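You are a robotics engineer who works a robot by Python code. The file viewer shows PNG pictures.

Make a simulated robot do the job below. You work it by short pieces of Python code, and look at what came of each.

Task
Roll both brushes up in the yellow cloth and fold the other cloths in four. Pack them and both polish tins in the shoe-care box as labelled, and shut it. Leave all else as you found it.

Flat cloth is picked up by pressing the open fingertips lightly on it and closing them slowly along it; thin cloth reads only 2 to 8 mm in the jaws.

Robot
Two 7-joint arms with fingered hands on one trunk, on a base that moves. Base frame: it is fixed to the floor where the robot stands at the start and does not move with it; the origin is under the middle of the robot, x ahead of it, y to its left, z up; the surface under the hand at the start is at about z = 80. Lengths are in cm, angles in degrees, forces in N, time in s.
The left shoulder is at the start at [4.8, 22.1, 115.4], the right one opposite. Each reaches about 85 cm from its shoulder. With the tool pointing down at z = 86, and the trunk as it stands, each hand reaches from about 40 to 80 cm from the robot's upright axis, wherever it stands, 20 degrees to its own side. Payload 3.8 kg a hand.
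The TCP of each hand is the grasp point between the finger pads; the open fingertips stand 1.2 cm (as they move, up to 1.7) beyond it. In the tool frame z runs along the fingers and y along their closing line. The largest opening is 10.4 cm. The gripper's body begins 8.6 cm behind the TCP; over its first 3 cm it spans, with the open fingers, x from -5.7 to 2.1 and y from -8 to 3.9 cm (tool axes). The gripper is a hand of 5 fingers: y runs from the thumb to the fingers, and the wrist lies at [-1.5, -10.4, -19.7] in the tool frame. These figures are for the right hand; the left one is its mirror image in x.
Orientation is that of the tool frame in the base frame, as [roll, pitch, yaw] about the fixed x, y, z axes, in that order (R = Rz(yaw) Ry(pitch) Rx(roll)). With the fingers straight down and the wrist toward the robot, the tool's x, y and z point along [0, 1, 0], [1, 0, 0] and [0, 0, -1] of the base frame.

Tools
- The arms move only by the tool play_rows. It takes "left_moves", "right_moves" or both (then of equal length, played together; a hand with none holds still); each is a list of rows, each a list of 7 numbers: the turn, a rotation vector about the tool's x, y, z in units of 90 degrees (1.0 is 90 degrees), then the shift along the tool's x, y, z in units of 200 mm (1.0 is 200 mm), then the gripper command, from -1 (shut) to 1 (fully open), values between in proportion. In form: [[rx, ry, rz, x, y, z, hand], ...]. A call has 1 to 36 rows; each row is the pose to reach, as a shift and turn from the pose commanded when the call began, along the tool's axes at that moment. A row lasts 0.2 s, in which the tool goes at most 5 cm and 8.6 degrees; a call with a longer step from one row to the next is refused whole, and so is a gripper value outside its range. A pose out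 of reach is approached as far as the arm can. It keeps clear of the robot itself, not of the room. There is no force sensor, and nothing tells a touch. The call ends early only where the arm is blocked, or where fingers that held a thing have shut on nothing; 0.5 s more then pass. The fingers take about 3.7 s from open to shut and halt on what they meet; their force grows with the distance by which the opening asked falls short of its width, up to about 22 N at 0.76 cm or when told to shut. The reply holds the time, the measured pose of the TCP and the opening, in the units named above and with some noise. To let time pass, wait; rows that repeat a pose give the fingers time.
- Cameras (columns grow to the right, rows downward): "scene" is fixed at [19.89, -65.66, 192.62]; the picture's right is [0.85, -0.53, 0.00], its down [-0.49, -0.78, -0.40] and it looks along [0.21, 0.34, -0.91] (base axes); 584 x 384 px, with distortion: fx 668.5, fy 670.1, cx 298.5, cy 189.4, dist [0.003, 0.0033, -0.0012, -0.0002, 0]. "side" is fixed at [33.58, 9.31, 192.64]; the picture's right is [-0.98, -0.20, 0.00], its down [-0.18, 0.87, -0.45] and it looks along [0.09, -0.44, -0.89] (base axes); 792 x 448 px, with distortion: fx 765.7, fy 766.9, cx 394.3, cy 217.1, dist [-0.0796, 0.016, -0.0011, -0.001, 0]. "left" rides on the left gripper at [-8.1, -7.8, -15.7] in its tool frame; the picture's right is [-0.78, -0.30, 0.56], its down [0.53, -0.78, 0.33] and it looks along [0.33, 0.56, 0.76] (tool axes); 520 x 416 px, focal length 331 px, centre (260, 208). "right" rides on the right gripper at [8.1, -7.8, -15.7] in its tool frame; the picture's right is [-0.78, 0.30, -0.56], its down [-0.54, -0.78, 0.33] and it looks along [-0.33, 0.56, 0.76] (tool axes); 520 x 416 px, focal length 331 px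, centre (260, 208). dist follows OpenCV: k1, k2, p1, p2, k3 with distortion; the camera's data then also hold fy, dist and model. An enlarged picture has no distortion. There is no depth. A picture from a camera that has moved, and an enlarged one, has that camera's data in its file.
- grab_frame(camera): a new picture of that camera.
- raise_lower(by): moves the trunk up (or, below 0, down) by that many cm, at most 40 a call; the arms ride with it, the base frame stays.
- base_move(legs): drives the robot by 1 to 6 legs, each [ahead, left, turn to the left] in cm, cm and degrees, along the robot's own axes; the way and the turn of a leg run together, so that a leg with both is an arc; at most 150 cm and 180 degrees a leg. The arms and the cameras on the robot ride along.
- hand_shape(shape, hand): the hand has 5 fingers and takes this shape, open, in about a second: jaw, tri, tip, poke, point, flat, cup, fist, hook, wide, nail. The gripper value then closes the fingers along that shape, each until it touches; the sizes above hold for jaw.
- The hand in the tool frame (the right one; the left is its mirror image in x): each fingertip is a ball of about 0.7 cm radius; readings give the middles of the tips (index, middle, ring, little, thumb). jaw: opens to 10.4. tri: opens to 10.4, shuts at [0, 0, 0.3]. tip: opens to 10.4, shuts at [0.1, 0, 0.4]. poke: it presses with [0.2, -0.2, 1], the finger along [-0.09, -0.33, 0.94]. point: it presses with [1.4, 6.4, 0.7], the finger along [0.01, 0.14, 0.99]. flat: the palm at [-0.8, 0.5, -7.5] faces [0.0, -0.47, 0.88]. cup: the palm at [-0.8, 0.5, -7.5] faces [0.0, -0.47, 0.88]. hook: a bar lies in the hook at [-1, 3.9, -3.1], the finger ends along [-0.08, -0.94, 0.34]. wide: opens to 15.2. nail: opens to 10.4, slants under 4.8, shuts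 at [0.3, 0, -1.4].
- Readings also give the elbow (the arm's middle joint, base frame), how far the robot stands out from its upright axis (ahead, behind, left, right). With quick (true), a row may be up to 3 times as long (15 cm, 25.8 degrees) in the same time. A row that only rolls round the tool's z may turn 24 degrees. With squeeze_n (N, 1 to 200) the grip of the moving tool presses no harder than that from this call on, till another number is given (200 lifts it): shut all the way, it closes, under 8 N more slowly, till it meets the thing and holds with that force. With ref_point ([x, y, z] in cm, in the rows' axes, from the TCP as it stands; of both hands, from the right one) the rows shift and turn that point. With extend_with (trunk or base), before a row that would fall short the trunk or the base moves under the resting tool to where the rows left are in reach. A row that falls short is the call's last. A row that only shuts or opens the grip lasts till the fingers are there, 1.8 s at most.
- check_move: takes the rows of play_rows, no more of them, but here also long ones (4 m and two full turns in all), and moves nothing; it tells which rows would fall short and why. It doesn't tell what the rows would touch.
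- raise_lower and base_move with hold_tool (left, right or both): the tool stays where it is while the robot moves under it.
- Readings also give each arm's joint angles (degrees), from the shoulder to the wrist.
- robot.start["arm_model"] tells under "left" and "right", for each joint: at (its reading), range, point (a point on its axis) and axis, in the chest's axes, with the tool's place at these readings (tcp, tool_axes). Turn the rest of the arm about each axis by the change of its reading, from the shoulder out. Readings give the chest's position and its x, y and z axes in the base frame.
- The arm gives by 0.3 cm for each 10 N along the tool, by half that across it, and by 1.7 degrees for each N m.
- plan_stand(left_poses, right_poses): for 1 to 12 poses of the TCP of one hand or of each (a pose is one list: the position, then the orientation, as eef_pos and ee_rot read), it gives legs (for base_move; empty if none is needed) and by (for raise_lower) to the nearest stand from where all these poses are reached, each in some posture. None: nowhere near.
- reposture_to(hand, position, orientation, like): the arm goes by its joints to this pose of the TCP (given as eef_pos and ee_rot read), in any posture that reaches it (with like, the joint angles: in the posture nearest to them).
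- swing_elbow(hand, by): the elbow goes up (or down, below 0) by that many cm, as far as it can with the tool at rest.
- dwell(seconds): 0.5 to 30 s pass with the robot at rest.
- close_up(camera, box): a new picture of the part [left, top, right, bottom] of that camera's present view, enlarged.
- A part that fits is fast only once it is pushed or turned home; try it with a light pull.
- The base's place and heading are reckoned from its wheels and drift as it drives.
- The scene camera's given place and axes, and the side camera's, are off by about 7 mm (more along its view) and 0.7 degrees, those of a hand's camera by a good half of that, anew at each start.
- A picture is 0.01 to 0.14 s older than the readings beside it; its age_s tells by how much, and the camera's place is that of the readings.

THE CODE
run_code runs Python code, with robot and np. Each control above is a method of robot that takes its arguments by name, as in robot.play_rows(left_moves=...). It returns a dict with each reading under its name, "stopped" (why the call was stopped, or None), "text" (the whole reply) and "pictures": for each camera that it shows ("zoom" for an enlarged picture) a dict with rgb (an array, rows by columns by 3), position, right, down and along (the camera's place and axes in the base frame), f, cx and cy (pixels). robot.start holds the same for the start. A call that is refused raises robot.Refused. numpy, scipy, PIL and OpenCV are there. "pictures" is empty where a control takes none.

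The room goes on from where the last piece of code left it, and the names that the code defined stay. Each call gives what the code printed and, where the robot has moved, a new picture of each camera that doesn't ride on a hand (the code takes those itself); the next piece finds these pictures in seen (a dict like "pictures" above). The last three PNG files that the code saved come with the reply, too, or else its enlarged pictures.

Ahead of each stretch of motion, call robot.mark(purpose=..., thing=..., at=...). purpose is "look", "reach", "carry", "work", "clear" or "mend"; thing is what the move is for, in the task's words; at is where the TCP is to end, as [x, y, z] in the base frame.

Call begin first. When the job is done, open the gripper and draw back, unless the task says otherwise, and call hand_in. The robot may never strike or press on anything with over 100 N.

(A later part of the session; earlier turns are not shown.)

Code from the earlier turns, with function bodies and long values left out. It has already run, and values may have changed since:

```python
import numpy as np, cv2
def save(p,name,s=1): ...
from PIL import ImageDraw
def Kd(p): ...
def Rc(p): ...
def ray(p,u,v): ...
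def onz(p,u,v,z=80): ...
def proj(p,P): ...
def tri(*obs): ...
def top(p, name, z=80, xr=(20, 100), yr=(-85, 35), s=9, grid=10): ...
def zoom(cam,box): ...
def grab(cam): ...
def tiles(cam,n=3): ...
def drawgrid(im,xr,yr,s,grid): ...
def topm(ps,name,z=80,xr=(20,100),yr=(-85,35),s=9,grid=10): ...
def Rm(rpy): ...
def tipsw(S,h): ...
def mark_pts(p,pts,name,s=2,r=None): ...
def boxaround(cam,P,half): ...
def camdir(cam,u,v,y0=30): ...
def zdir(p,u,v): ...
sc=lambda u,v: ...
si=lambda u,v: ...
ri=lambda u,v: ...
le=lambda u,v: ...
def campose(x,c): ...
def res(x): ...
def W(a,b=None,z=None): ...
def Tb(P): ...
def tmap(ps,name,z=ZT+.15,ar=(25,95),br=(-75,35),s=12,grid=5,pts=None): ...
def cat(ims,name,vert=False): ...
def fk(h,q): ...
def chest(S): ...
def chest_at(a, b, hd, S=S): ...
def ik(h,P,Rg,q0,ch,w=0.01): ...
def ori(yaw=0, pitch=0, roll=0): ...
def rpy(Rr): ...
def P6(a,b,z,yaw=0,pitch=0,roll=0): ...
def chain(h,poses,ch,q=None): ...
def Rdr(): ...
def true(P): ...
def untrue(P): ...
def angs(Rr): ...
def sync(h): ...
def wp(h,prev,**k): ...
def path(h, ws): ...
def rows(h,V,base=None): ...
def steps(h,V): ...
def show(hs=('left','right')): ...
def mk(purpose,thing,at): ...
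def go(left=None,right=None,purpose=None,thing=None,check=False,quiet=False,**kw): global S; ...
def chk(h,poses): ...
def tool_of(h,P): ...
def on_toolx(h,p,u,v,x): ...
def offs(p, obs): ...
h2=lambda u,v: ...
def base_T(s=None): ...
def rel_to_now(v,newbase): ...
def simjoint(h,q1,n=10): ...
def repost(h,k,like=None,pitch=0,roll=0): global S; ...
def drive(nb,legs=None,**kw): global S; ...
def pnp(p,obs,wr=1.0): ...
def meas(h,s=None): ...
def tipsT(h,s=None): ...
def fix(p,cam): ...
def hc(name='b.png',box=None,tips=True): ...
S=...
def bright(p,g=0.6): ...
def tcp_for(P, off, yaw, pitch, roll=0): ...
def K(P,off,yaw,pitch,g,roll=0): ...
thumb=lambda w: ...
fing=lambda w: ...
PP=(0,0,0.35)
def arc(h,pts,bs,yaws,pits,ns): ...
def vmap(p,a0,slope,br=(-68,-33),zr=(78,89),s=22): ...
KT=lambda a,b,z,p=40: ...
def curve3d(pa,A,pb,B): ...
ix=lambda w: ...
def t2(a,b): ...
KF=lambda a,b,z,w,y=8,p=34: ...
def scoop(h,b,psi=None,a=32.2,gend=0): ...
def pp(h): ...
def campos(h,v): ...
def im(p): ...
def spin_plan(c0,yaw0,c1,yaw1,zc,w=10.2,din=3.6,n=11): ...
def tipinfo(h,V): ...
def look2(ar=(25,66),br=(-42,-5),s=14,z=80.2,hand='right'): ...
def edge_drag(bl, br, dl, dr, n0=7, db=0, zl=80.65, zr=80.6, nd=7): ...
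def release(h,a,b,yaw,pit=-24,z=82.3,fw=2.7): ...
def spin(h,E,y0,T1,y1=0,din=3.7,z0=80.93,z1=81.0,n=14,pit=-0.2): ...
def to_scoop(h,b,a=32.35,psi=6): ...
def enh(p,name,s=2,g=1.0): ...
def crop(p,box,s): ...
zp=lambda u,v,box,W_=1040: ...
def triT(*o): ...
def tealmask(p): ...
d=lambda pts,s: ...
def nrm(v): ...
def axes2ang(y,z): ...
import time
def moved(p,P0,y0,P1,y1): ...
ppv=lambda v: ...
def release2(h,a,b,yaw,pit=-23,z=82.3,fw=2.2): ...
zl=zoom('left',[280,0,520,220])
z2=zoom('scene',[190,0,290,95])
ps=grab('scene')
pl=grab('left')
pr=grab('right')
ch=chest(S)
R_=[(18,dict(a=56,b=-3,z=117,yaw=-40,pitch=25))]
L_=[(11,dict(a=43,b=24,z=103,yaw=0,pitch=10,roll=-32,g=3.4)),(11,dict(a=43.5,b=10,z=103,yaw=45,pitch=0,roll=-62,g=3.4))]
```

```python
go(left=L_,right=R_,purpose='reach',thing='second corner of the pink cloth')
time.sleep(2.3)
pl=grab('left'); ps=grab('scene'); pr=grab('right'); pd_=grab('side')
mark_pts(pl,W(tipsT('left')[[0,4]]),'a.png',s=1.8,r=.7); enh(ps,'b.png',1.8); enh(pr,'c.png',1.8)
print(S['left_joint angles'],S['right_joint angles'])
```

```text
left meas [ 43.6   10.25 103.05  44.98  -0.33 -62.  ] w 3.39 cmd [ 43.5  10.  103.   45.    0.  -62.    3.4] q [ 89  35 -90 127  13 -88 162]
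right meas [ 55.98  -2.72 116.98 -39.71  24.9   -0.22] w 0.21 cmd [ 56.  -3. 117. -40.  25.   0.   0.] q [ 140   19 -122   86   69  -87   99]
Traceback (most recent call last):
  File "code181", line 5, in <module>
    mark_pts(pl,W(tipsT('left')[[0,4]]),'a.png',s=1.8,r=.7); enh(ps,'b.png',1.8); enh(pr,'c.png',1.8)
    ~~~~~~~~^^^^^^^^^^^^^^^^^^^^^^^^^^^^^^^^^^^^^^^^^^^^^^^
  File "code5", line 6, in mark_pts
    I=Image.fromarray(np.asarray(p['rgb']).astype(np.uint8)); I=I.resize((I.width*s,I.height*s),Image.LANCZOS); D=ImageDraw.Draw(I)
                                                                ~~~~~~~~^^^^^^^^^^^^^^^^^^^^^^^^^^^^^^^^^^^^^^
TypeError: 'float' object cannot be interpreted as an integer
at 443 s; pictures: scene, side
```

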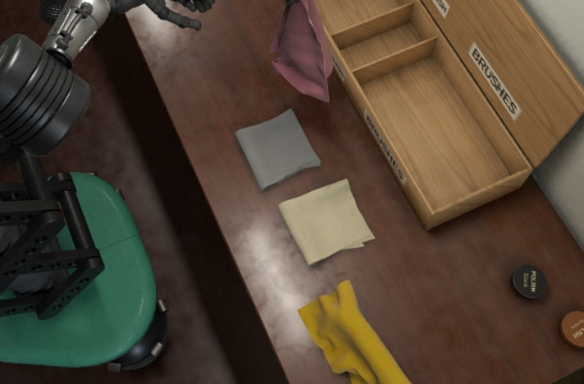

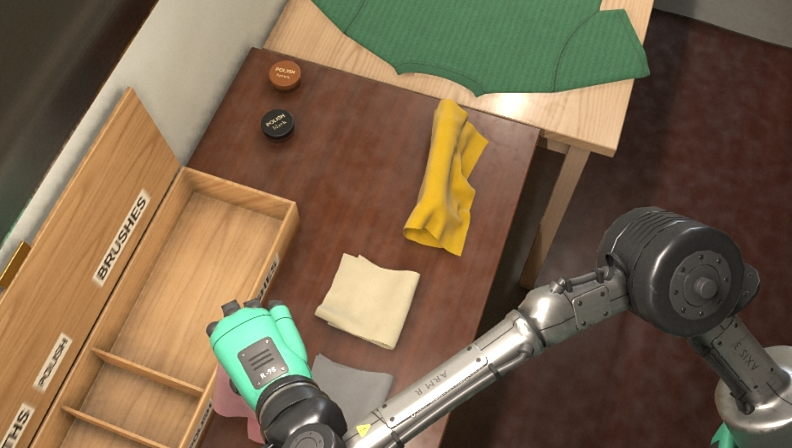

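```python
pl=grab('left'); z2=zoom('scene',[210,0,370,106]); pr=grab('right')
mark_pts(pl,W(tipsT('left')[[0,4]]),'a.png',s=2,r=.7); enh(z2,'b.png',1.8); enh(pr,'c.png',1.8)
```

```text
at 443 s; pictures: a.png, b.png, c.png
```

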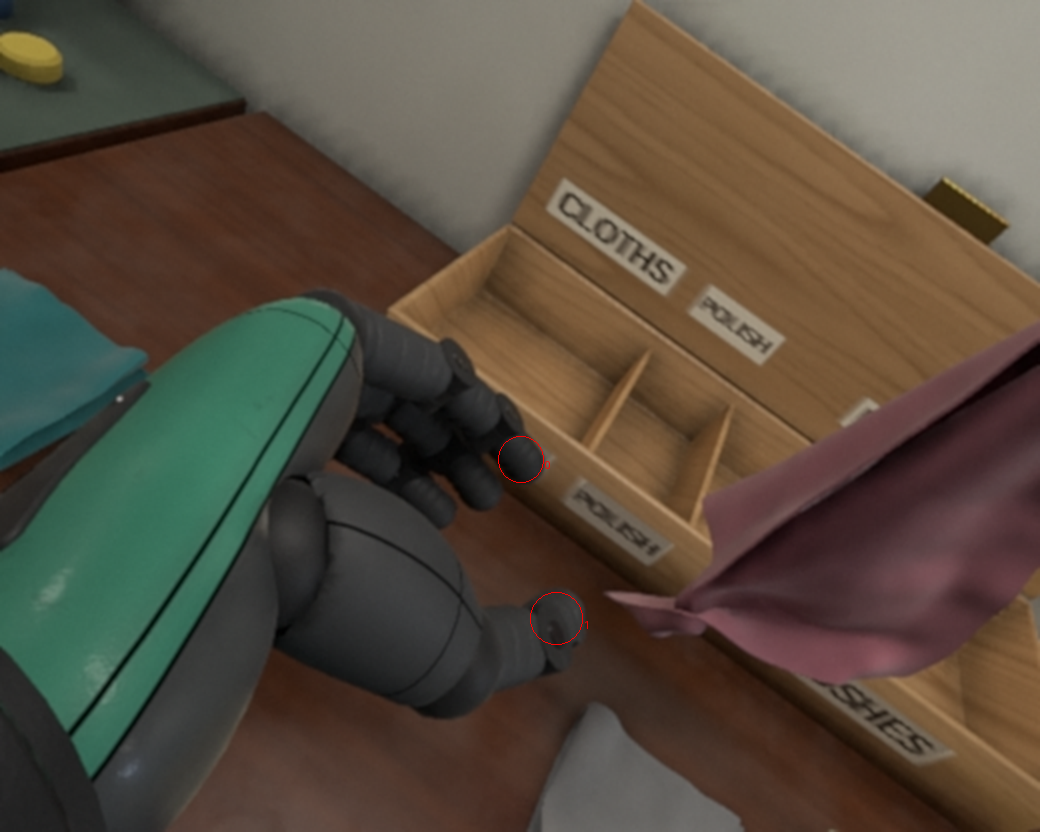

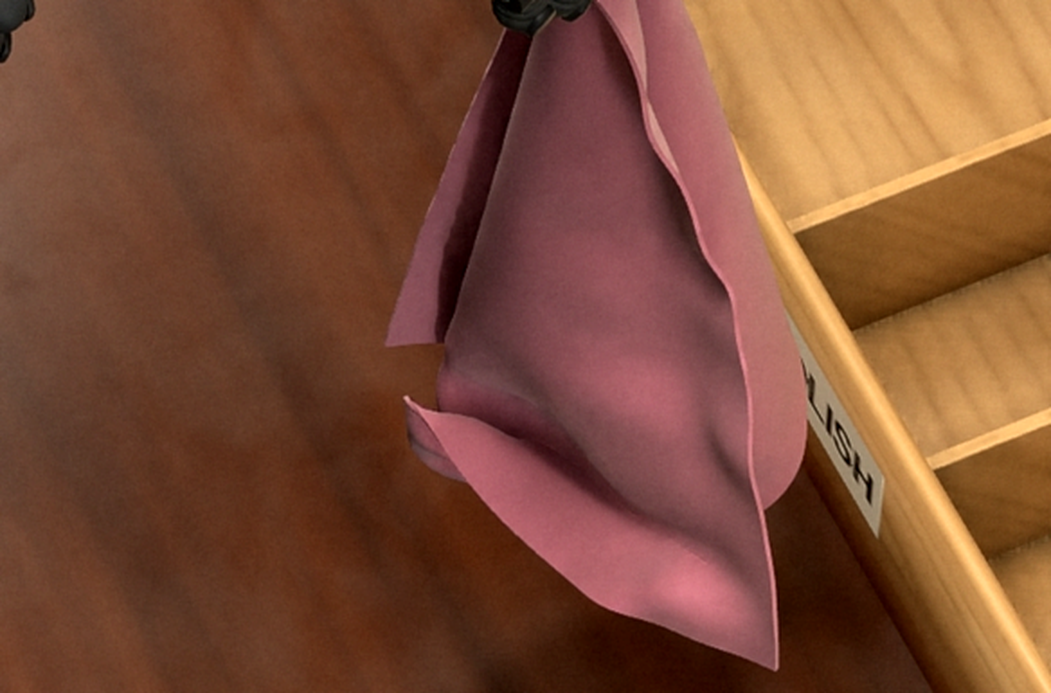

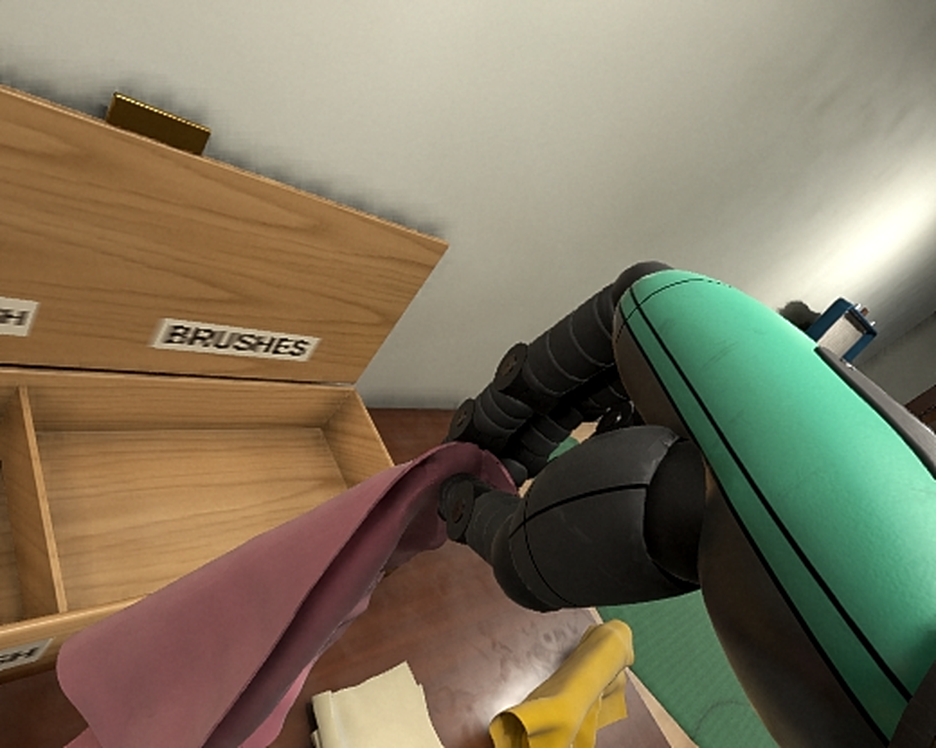

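```python
zl=zoom('left',[280,170,500,346]); z2=zoom('scene',[210,0,370,106])
o,r=ray(z2,*d([(386,346)],1.8)[0])
pts=np.array([o+r*t for t in np.arange(116,128,1.0)])
print(Tb(pts).round(1))
I=enh(zl,None,2); D=ImageDraw.Draw(I)
for u,v in proj(zl,pts): D.ellipse([2*u-3,2*v-3,2*u+3,2*v+3],outline=(0,255,0))
I.save('a.png'); enh(z2,'b.png',1.8)
```

```text
[[52.   0.9 97.7]
 [52.2  1.4 96.9]
 [52.4  2.  96.1]
 [52.6  2.5 95.3]
 [52.8  3.1 94.5]
 [53.1  3.6 93.7]
 [53.3  4.2 92.8]
 [53.5  4.7 92. ]
 [53.7  5.2 91.2]
 [53.9  5.8 90.4]
 [54.1  6.3 89.6]
 [54.3  6.9 88.8]]
at 443 s; pictures: a.png, b.png
```

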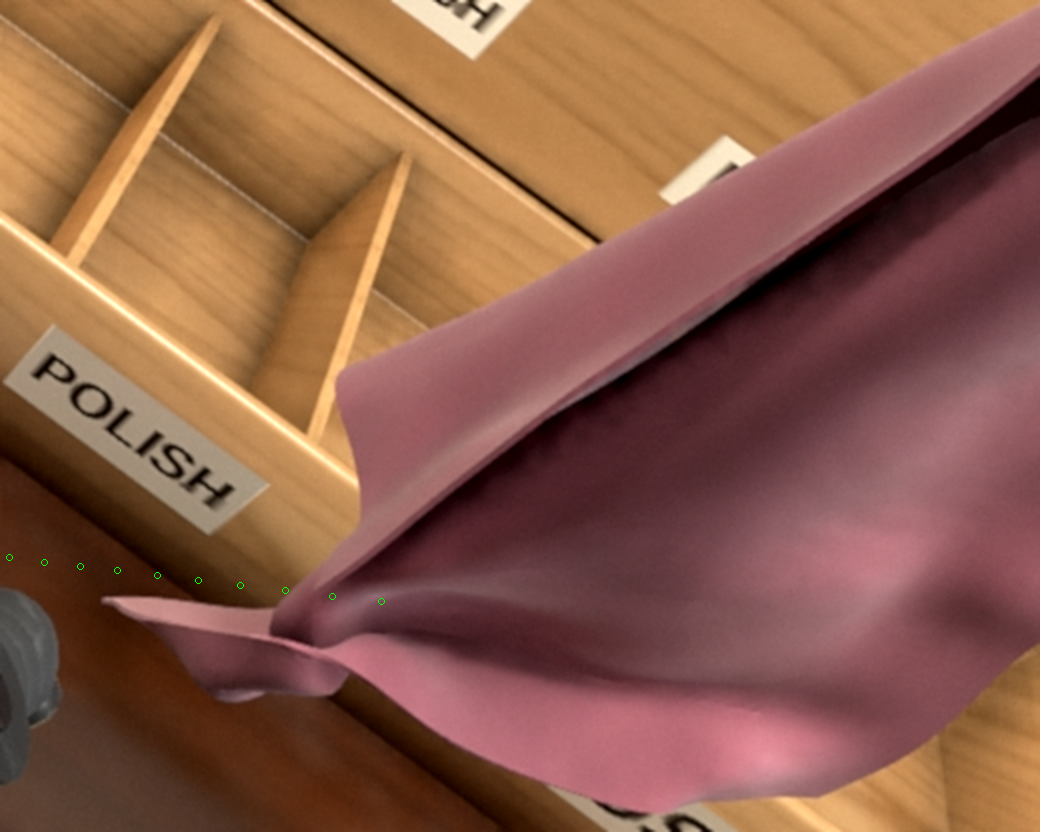

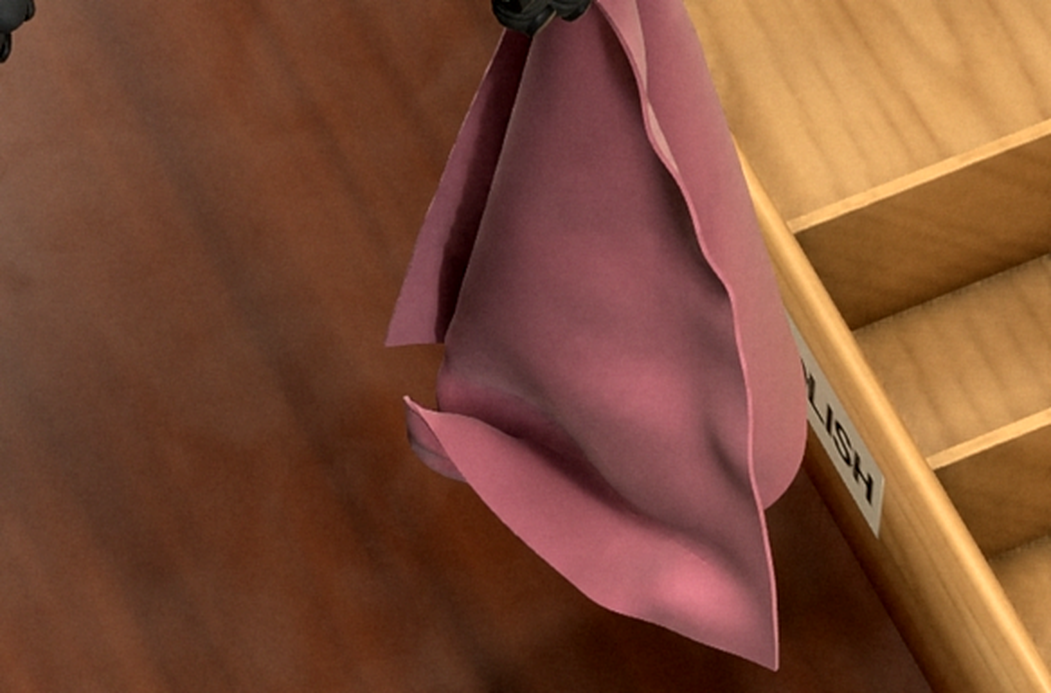

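```python
print('hem'); H=curve3d(z2,d([(386,346),(402,285),(430,205),(465,120),(500,35)],1.8),zl,d([(290,612),(330,583),(400,530),(480,470),(560,410),(700,315),(850,205),(1040,70)],2))
print('low'); E=curve3d(z2,d([(386,346),(415,344),(443,343)],1.8),zl,d([(300,600),(330,565),(358,530),(358,490),(345,430),(338,380)],2))
print('C',triT((z2,*d([(406,397)],1.8)[0]),(zl,*d([(103,600)],2)[0])))
print('wr',triT((z2,*d([(452,385)],1.8)[0]),(zl,*d([(340,620)],2)[0])))
print('hi',triT((z2,*d([(705,590)],1.8)[0]),(zl,*d([(770,750)],2)[0])))
# silhouette of second fold: rays in plan view at each height
for uv in [(445,343),(460,290),(480,215),(500,130)]:
    o,r=ray(z2,*d([uv],1.8)[0]); print(uv,[Tb(o+r*(z-o[2])/r[2]).round(1).tolist() for z in (96,98,100,102)])
```

```text
hem
(214.22222222222223, 192.0) [52.3  1.6 96.6] [0.01, 0.01] [157. 297.]
(223.11111111111111, 158.11111111111111) [52.8  1.4 99.2] [0.0, 0.0] [208. 258.]
(238.66666666666666, 113.66666666666666) [ 53.6   1.1 102.5] [0.0, 0.0] [283. 203.]
(258.1111111111111, 66.44444444444444) [ 54.4   0.6 106. ] [0.0, 0.0] [375. 139.]
(277.55555555555554, 19.22222222222222) [ 55.2   0.1 109.1] [0.0, 0.0] [468.  71.]
low
(214.22222222222223, 192.0) [52.4  1.7 96.4] [0.01, 0.01] [153. 296.]
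(230.33333333333331, 190.88888888888889) [53.1  1.5 96.4] [0.0, 0.0] [160. 287.]
(245.88888888888889, 190.33333333333334) [53.8  1.3 96.3] [0.01, 0.01] [168. 279.]
C (array([53.6,  3.6, 91.2]), [0.17, 0.17])
wr (array([53.5,  0.4, 95.4]), [0.15, 0.15])
hi (array([56.4, -8.8, 96.7]), [0.09, 0.09])
(445, 343) [[53.9, 1.5, 96.0], [53.4, 0.1, 98.0], [52.8, -1.2, 100.0], [52.3, -2.5, 102.0]]
(460, 290) [[55.0, 2.8, 96.0], [54.4, 1.5, 98.0], [53.9, 0.1, 100.0], [53.3, -1.2, 102.0]]
(480, 215) [[56.5, 4.8, 96.0], [55.9, 3.4, 98.0], [55.3, 2.0, 100.0], [54.7, 0.6, 102.0]]
(500, 130) [[58.1, 7.1, 96.0], [57.5, 5.6, 98.0], [56.9, 4.2, 100.0], [56.3, 2.8, 102.0]]
at 443 s; pictures: none, as the robot has not moved
```

```python
L_=[(9,K((50.6,0.5,99.6),thumb(2.6),50,0,2.6,roll=-62))]
r=go(left=L_,check=True)
if 'every row' in r['text']:
    go(left=L_,purpose='reach',thing='second corner of the pink cloth')
    time.sleep(0.5)
    zl=zoom('left',[200,190,420,366]); z2=zoom('scene',[210,0,370,106])
    T=W(tipsT('left')[[0,1,4]])
    mark_pts(zl,T,'a.png',s=2,r=.7); mark_pts(z2,T,'b.png',s=2,r=.7)
```

```text
9 {'left': (np.float64(1.63), np.float64(0.69))} every row is in reach
left fingertips at the last pose, as now bent (base frame): [[54.2, -4.3, 100.0], [53.6, -3.7, 98.5], [52.9, -2.9, 97.3], [51.8, -1.4, 96.4], [50.4, -7.3, 99.5]]
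left meas [ 51.8    2.47  99.76  50.25  -0.19 -61.9 ] w 2.4 cmd [ 51.73   2.26  99.74  50.     0.   -62.     2.6 ] q [ 75  13 -80  97   2 -85 153]
at 445 s; pictures: scene, side, a.png, b.png
```

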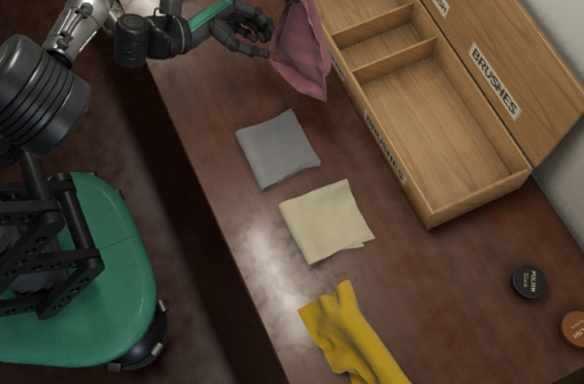

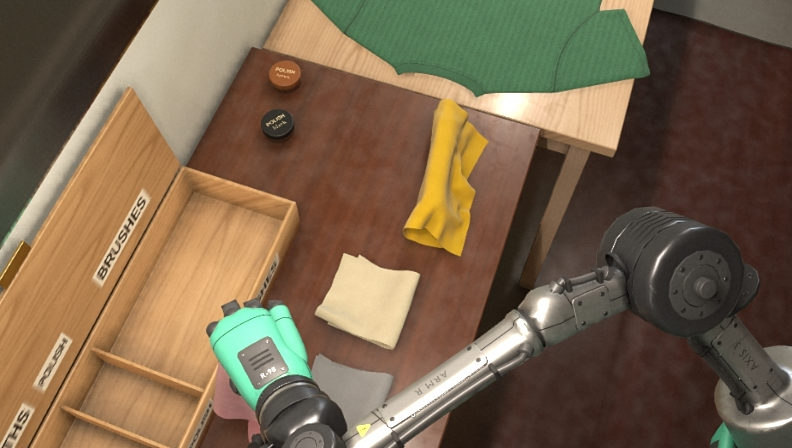

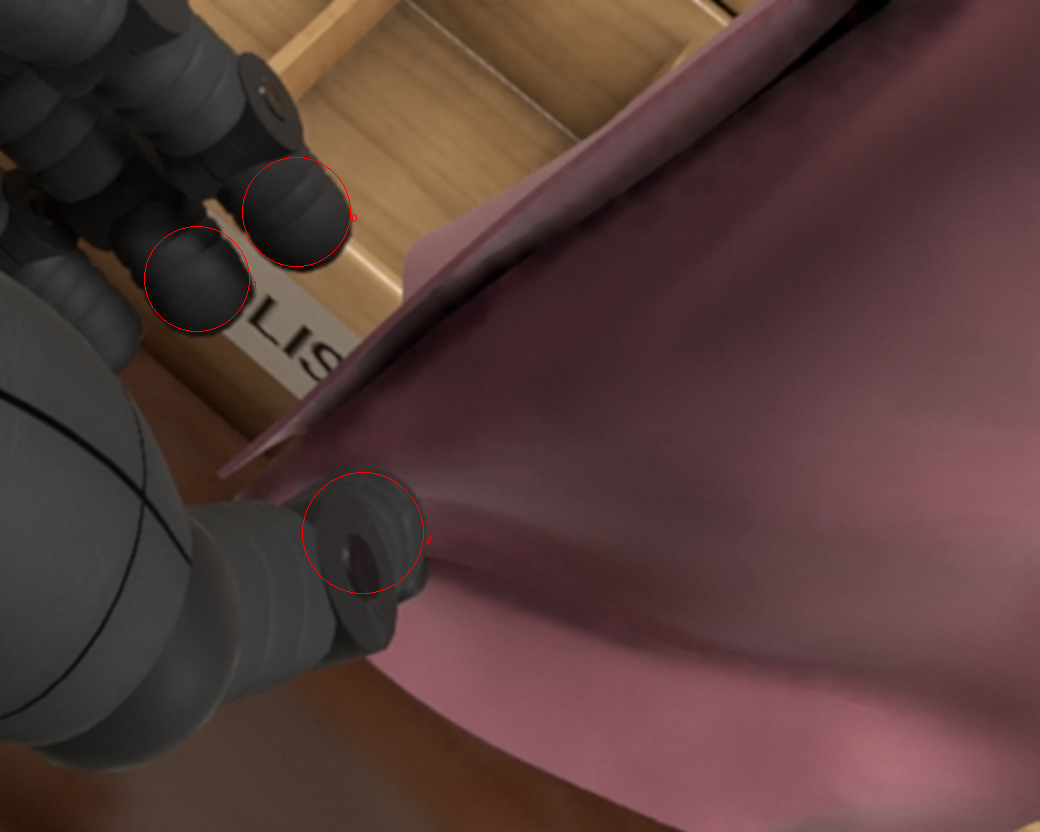

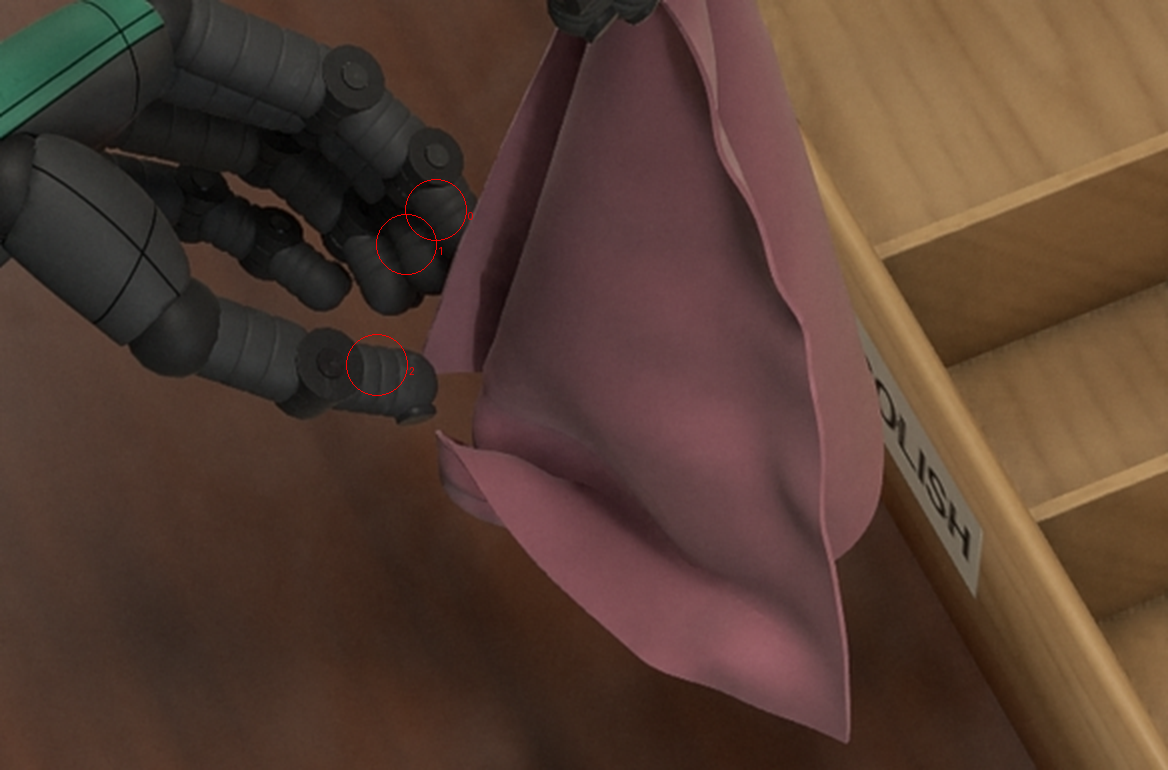

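```python
Th=triT((zl,*d([(366,535)],2)[0]),(z2,*d([(407,383)],2)[0])); print('thumb',Th,tipsT('left')[4].round(1))
print('A',triT((zl,*d([(219,476)],2)[0]),(z2,*d([(422,373)],2)[0])))
print('hem'); H=curve3d(z2,d([(440,305),(470,218),(505,135)],2),zl,d([(219,476),(300,405),(400,310),(500,222),(650,100),(780,0)],2))
print('low'); E=curve3d(z2,d([(450,373),(482,372)],2),zl,d([(219,476),(270,450),(305,430),(380,340),(403,300)],2))
```

```text
thumb (array([51.4,  0.5, 98.8]), [0.02, 0.02]) [50.7  0.7 99.6]
A (array([52.4,  2.2, 96.3]), [0.03, 0.03])
hem
(219.75, 152.25) [52.9  2.  99. ] [0.0, 0.0] [166. 186.]
(234.75, 108.75) [ 53.6   1.7 102.1] [0.02, 0.02] [250. 111.]
(252.25, 67.25) [ 54.4   1.1 105.2] [0.01, 0.01] [355.  27.]
low
(224.75, 186.25) [53.   2.1 96.1] [0.0, 0.0] [121. 232.]
(240.75, 185.75) [53.7  1.8 96. ] [0.0, 0.0] [138. 223.]
at 445 s; pictures: none, as the robot has not moved
```

```python
k=lambda P,w,g:K(P,thumb(w),50,0,g,roll=-62)
L_=[(3,k((52.1,1.0,99.0),2.5,2.6)),(2,k((53.0,1.7,98.8),2.5,2.6)),(2,k((53.7,2.3,98.7),2.2,2.2)),(5,k((53.9,2.5,98.7),0.3,0)),(1,dict(g=0))]
r=go(left=L_,check=True)
if 'every row' in r['text']:
    go(left=L_,purpose='reach',thing='second corner of the pink cloth',squeeze_n=15)
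    zl=zoom('left',[200,190,420,366]); z2=zoom('scene',[210,0,370,106])
    enh(zl,'a.png',2); enh(z2,'b.png',2)
```

```text
13 {'left': (np.float64(0.65), np.float64(0.0))} every row is in reach
left fingertips at the last pose, as now bent (base frame): [[56.5, -3.8, 99.1], [56.0, -3.2, 97.6], [55.3, -2.4, 96.4], [54.3, -0.9, 95.6], [53.3, -6.3, 98.6]]
left meas [ 54.35   3.66  98.87  50.25  -0.19 -61.9 ] w 0.0 cmd [ 54.29   3.38  98.84  50.     0.   -62.     0.  ] q [ 75  14 -80  93   2 -80 152]
at 449 s; pictures: scene, side, a.png, b.png
```

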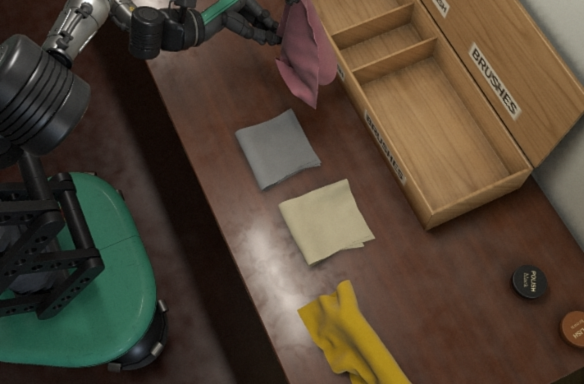

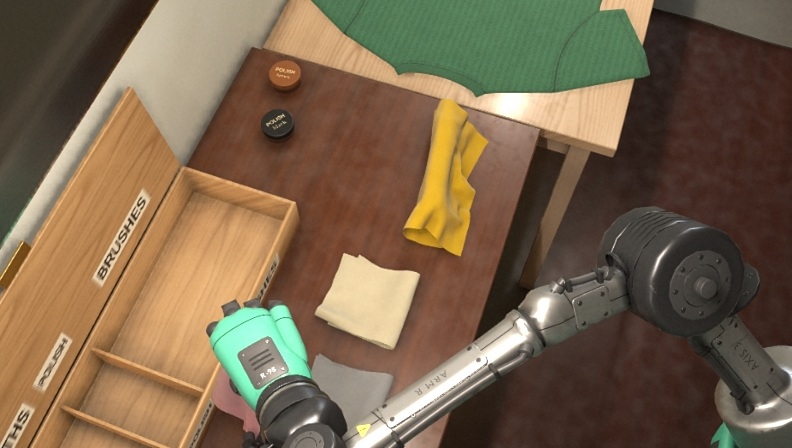

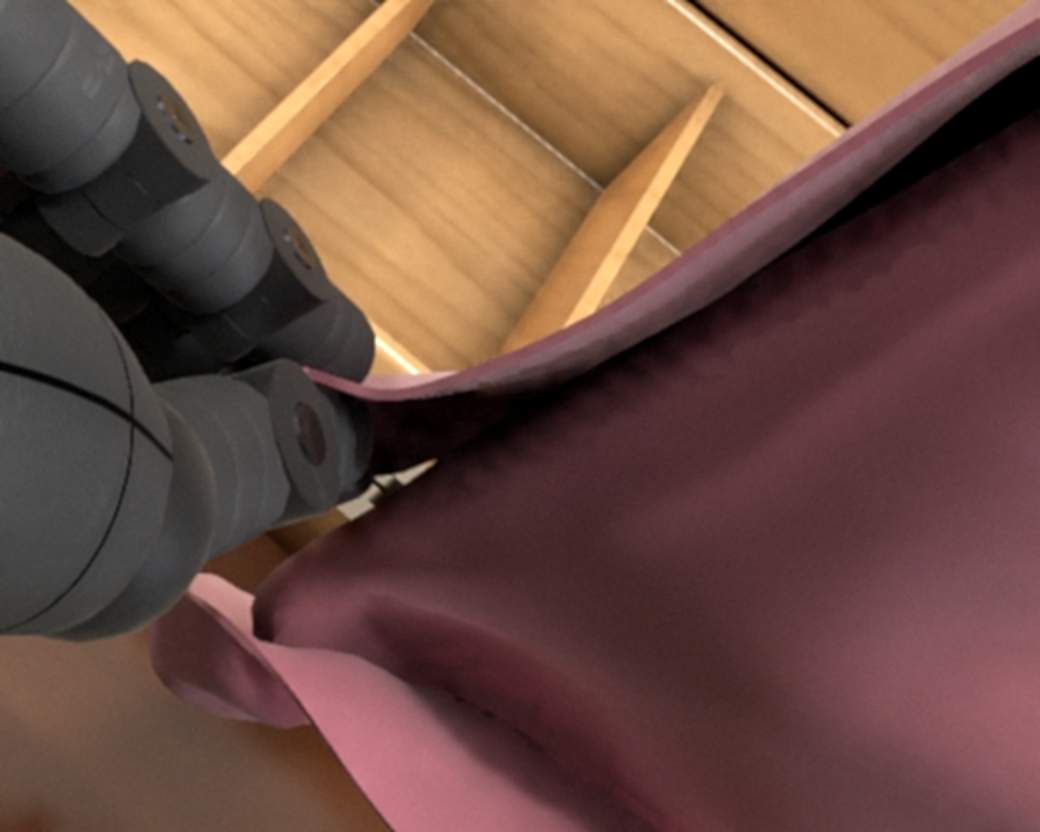

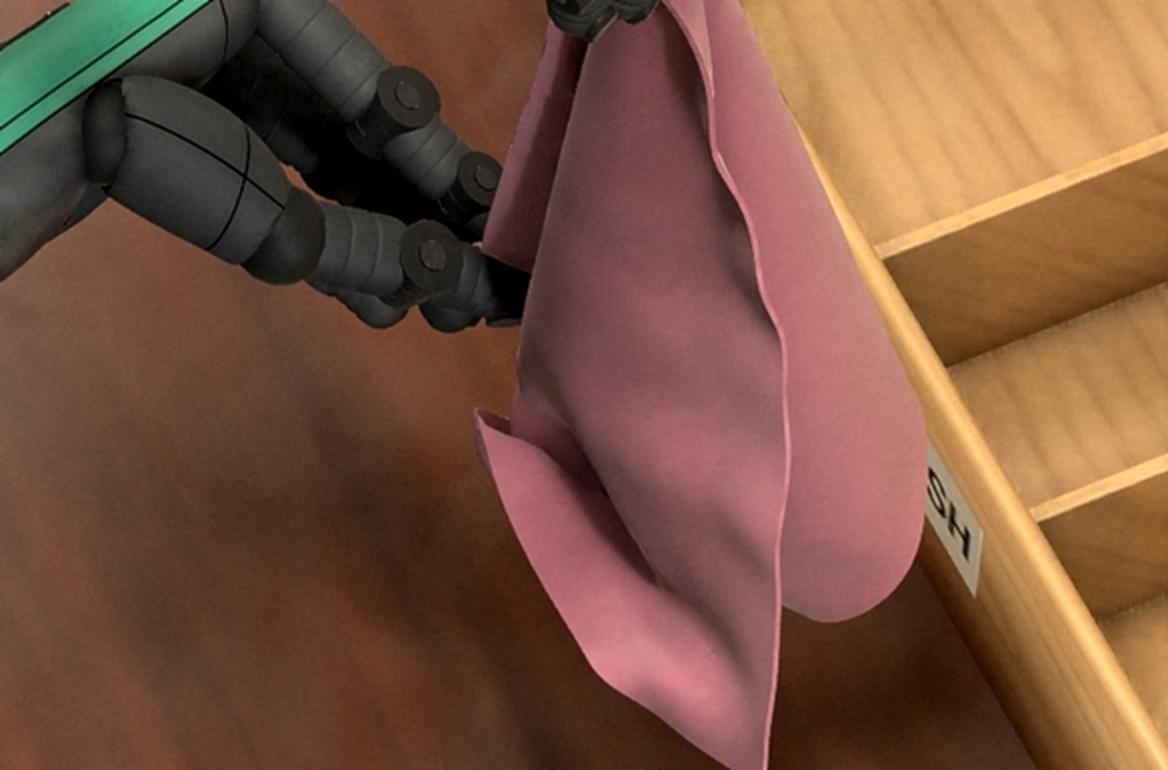

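```python
time.sleep(1.5)
zl=zoom('left',[235,235,335,315]); z2=zoom('scene',[245,0,330,56])
enh(zl,'a.png',2,0.6); enh(z2,'b.png',2,0.6)
pr=grab('right'); enh(pr,'c.png',1.8)
```

```text
at 453 s; pictures: a.png, b.png, c.png
```

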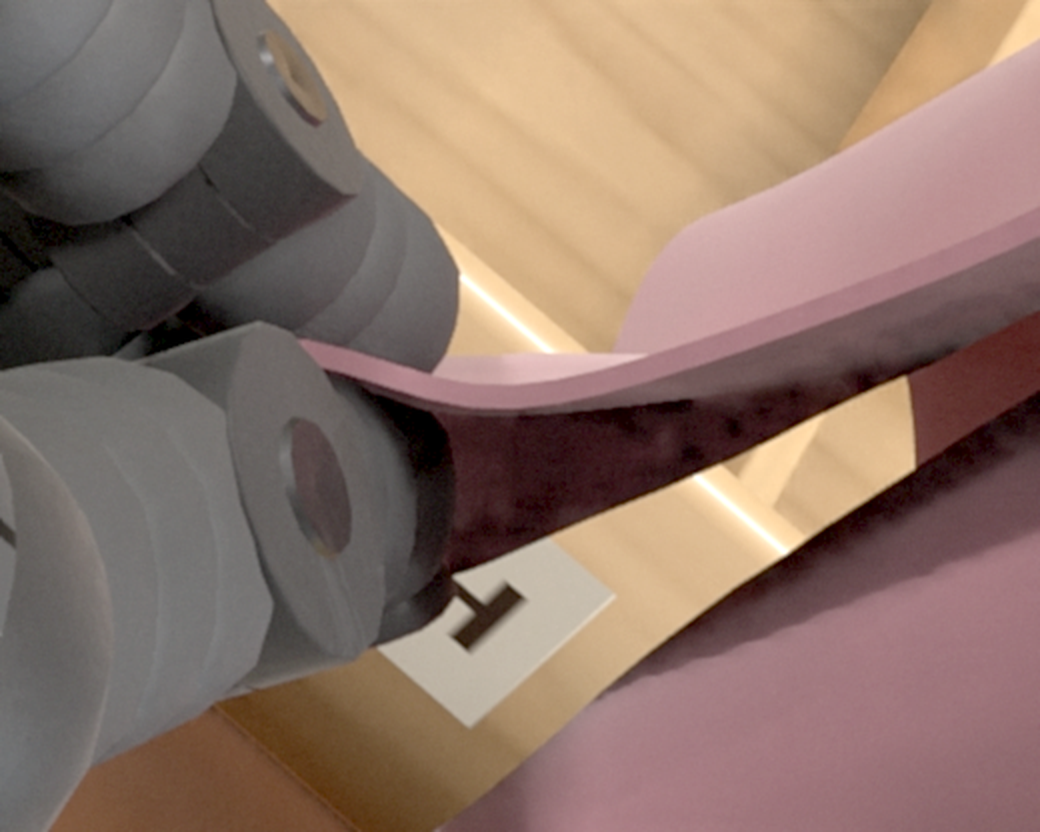

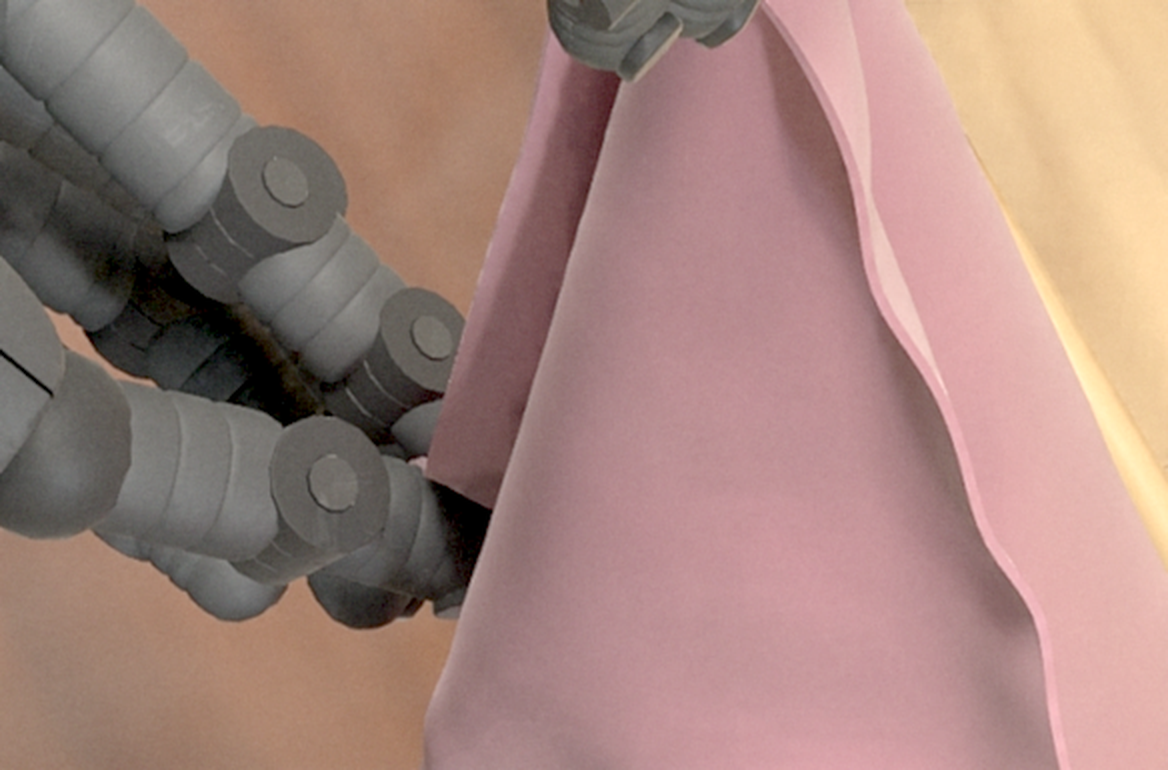

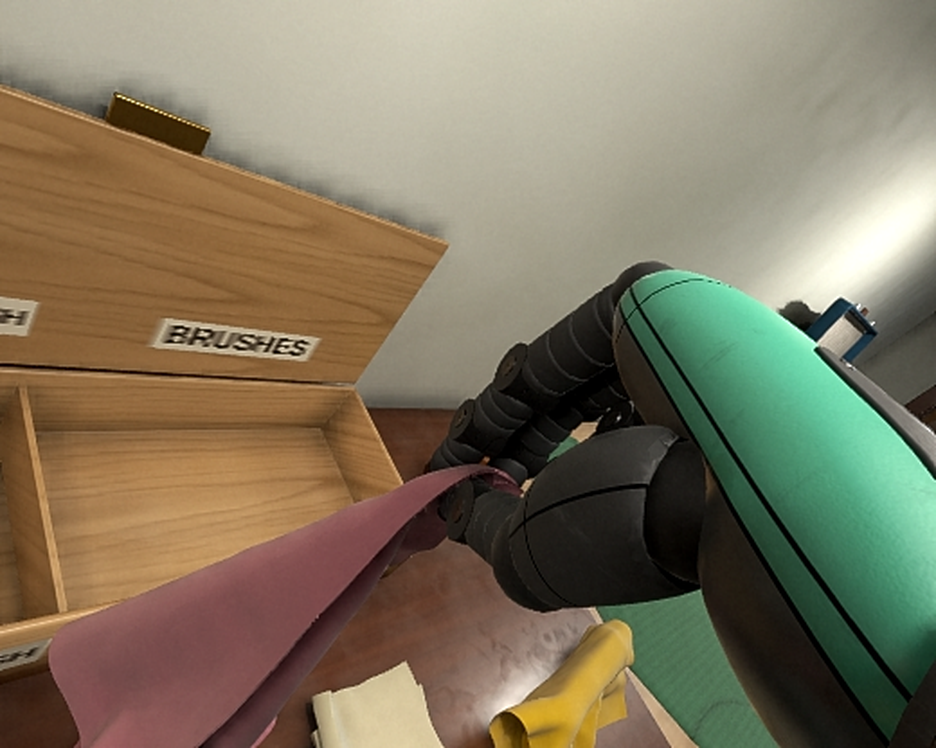

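```python
def ppV(v): return v[:3]+Tb(ori(*v[3:6])@np.array(PP))
def wristV(h,v): return v[:3]+Tb(ori(*v[3:6])@np.array((1.5 if h=='left' else -1.5,-10.4,-19.7)))
def pairinfo(L_,R_):
    VL=path('left',L_); VR=path('right',R_); n=max(len(VL),len(VR))
    for i in range(n):
        l=VL[min(i,len(VL)-1)]; r=VR[min(i,len(VR)-1)]
        cl,cr=campos('left',l),campos('right',r)
        print(i,'pp',round(np.linalg.norm(ppV(l)-ppV(r)),1),'cam',round(np.linalg.norm(cl-cr),1),'camL-wrR',round(np.linalg.norm(cl-wristV('right',r)),1),'camR-wrL',round(np.linalg.norm(cr-wristV('left',l)),1),ppV(l).round(1),ppV(r).round(1))
L_=[(6,K((55,9.5,103),PP,28,5,0,roll=-44)),(7,K((55.5,19,106),PP,0,12,0,roll=-20)),(7,K((56,24.5,106),PP,-24,18,0,roll=0))]
R_=[(6,K((56,-2,115.5),PP,-18,23,0)),(7,K((56,1.5,110.5),PP,7,20,0)),(7,K((56,4.8,106),PP,24,18,0))]
pairinfo(L_,R_)
r=go(left=L_,right=R_,check=True)
```

```text
0 pp 18.8 cam 17.6 camL-wrR 16.5 camR-wrL 26.0 [54.6  3.8 99.1] [ 56.1  -3.  116.6]
1 pp 18.3 cam 15.7 camL-wrR 15.4 camR-wrL 23.8 [54.7  4.7 99.8] [ 56.1  -2.9 116.4]
2 pp 17.8 cam 13.4 camL-wrR 14.4 camR-wrL 21.4 [ 54.7   5.8 100.7] [ 56.1  -2.7 116.3]
3 pp 17.4 cam 11.2 camL-wrR 13.8 camR-wrL 19.1 [ 54.8   7.  101.5] [ 56.   -2.5 116. ]
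4 pp 17.1 cam 9.3 camL-wrR 13.8 camR-wrL 17.2 [ 54.9   8.3 102.3] [ 56.   -2.3 115.8]
5 pp 17.0 cam 7.9 camL-wrR 14.2 camR-wrL 16.1 [ 55.    9.5 103. ] [ 56.   -2.  115.5]
6 pp 17.0 cam 6.9 camL-wrR 14.7 camR-wrL 15.4 [ 55.1  10.8 103.6] [ 56.   -1.7 115.1]
7 pp 17.0 cam 6.3 camL-wrR 15.4 camR-wrL 15.2 [ 55.1  12.2 104.1] [ 56.   -1.2 114.5]
8 pp 17.0 cam 6.1 camL-wrR 16.1 camR-wrL 15.4 [ 55.2  13.7 104.7] [ 56.   -0.7 113.7]
9 pp 17.2 cam 6.5 camL-wrR 17.0 camR-wrL 16.1 [ 55.3  15.2 105.2] [ 56.   -0.2 112.9]
10 pp 17.4 cam 7.3 camL-wrR 18.0 camR-wrL 17.1 [ 55.4  16.6 105.6] [ 56.    0.4 112.1]
11 pp 17.7 cam 8.2 camL-wrR 18.9 camR-wrL 18.3 [ 55.4  17.9 105.9] [ 56.    1.  111.2]
12 pp 18.1 cam 9.2 camL-wrR 19.8 camR-wrL 19.3 [ 55.5  19.  106. ] [ 56.    1.5 110.5]
13 pp 18.4 cam 10.0 camL-wrR 20.7 camR-wrL 20.4 [ 55.6  20.  106. ] [ 56.    2.  109.8]
14 pp 18.7 cam 10.9 camL-wrR 21.5 camR-wrL 21.4 [ 55.7  21.  106. ] [ 56.    2.6 109. ]
15 pp 18.9 cam 11.8 camL-wrR 22.4 camR-wrL 22.4 [ 55.7  21.9 106. ] [ 56.    3.1 108.3]
16 pp 19.1 cam 12.7 camL-wrR 23.2 camR-wrL 23.3 [ 55.8  22.7 106. ] [ 56.    3.6 107.6]
17 pp 19.3 cam 13.6 camL-wrR 24.1 camR-wrL 24.1 [ 55.9  23.4 106. ] [ 56.    4.1 106.9]
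18 pp 19.5 cam 14.4 camL-wrR 24.8 camR-wrL 24.9 [ 56.  24. 106.] [ 56.    4.5 106.4]
19 pp 19.7 cam 15.0 camL-wrR 25.4 camR-wrL 25.4 [ 56.   24.5 106. ] [ 56.    4.8 106. ]
20 {'left': (np.float64(1.58), np.float64(5.52)), 'right': (np.float64(1.02), np.float64(4.32))} every row is in reach
left fingertips at the last pose, as now bent (base frame): [[59.1, 15.6, 105.9], [59.5, 17.0, 105.8], [60.3, 18.4, 106.2], [60.9, 19.8, 107.4], [58.6, 16.6, 105.6]]
right fingertips at the last pose, as now bent (base frame): [[56.2, -2.6, 105.9], [56.3, -4.3, 106.0], [56.5, -6.0, 106.1], [56.8, -7.6, 107.3], [55.3, -3.5, 105.9]]
at 453 s; pictures: scene, side
```

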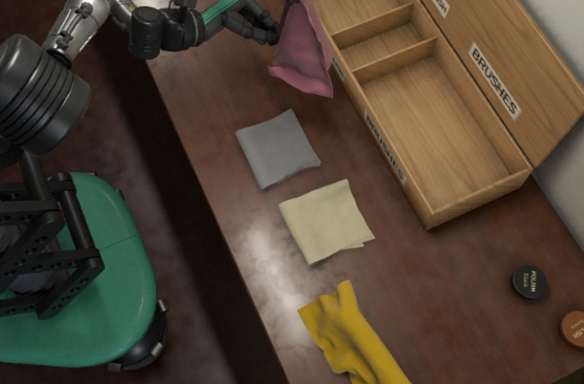

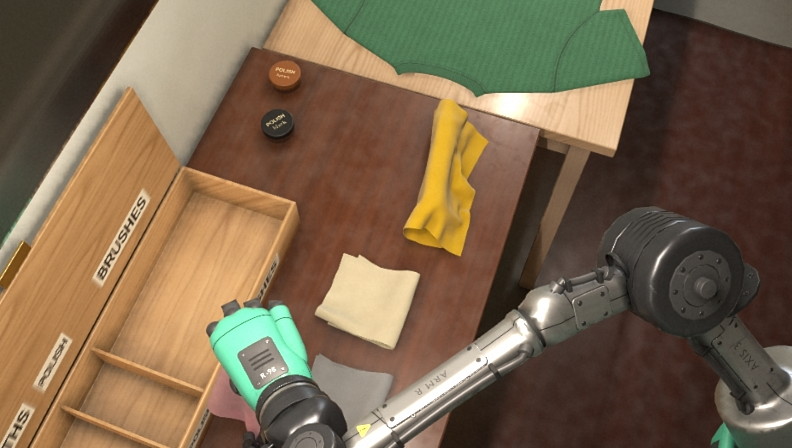

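```python
L_=[(7,K((55,10,102.5),PP,8,3,0,roll=-48)),(7,K((55.5,19,105.5),PP,-16,11,0,roll=-22)),(7,K((56,24.5,106),PP,-24,18,0,roll=0))]
R_=[(7,K((56,-2.5,116),PP,3,23,0)),(7,K((56,1.2,111),PP,22,20,0)),(7,K((56,4.8,106),PP,24,18,0))]
VL=path('left',L_); VR=path('right',R_)
mc=min(np.linalg.norm(campos('left',l)-campos('right',r)) for l,r in zip(VL,VR)); mw=min(np.linalg.norm(campos('left',l)-wristV('right',r)) for l,r in zip(VL,VR)); mp=max(np.linalg.norm(ppV(l)-ppV(r)) for l,r in zip(VL,VR))
print(mc,mw,mp)
r=go(left=L_,right=R_,check=True)
if 'every row' in r['text'] and mc>9 and mw>13 and mp<19.9:
    go(left=L_,right=R_,purpose='work',thing='spread the pink cloth')
    time.sleep(1)
    hc('a.png',tips=False); enh(zoom('scene',[120,0,380,170]),'b.png',1.6)
```

```text
11.818606901496718 16.198686775152346 19.7
21 {'left': (np.float64(1.48), np.float64(7.43)), 'right': (np.float64(1.1), np.float64(7.5))} every row is in reach
left fingertips at the last pose, as now bent (base frame): [[59.1, 15.6, 105.9], [59.5, 17.0, 105.8], [60.3, 18.4, 106.2], [60.9, 19.8, 107.4], [58.6, 16.6, 105.6]]
right fingertips at the last pose, as now bent (base frame): [[56.2, -2.6, 105.9], [56.3, -4.3, 106.0], [56.5, -6.0, 106.1], [56.8, -7.6, 107.3], [55.3, -3.5, 105.9]]
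left meas [ 55.99  24.8  106.28 -23.74  17.7   -0.21] w 0.0 cmd [ 55.9   24.54 106.33 -24.    18.     0.     0.  ] q [104  49 -88  96  69 -47  33]
right meas [ 55.9    4.94 106.34  23.87  18.3    0.11] w 0.06 cmd [ 55.9    4.76 106.33  24.    18.     0.     0.  ] q [ 129   39 -120   97   72  -33   52]
at 459 s; pictures: scene, side, a.png, b.png
```

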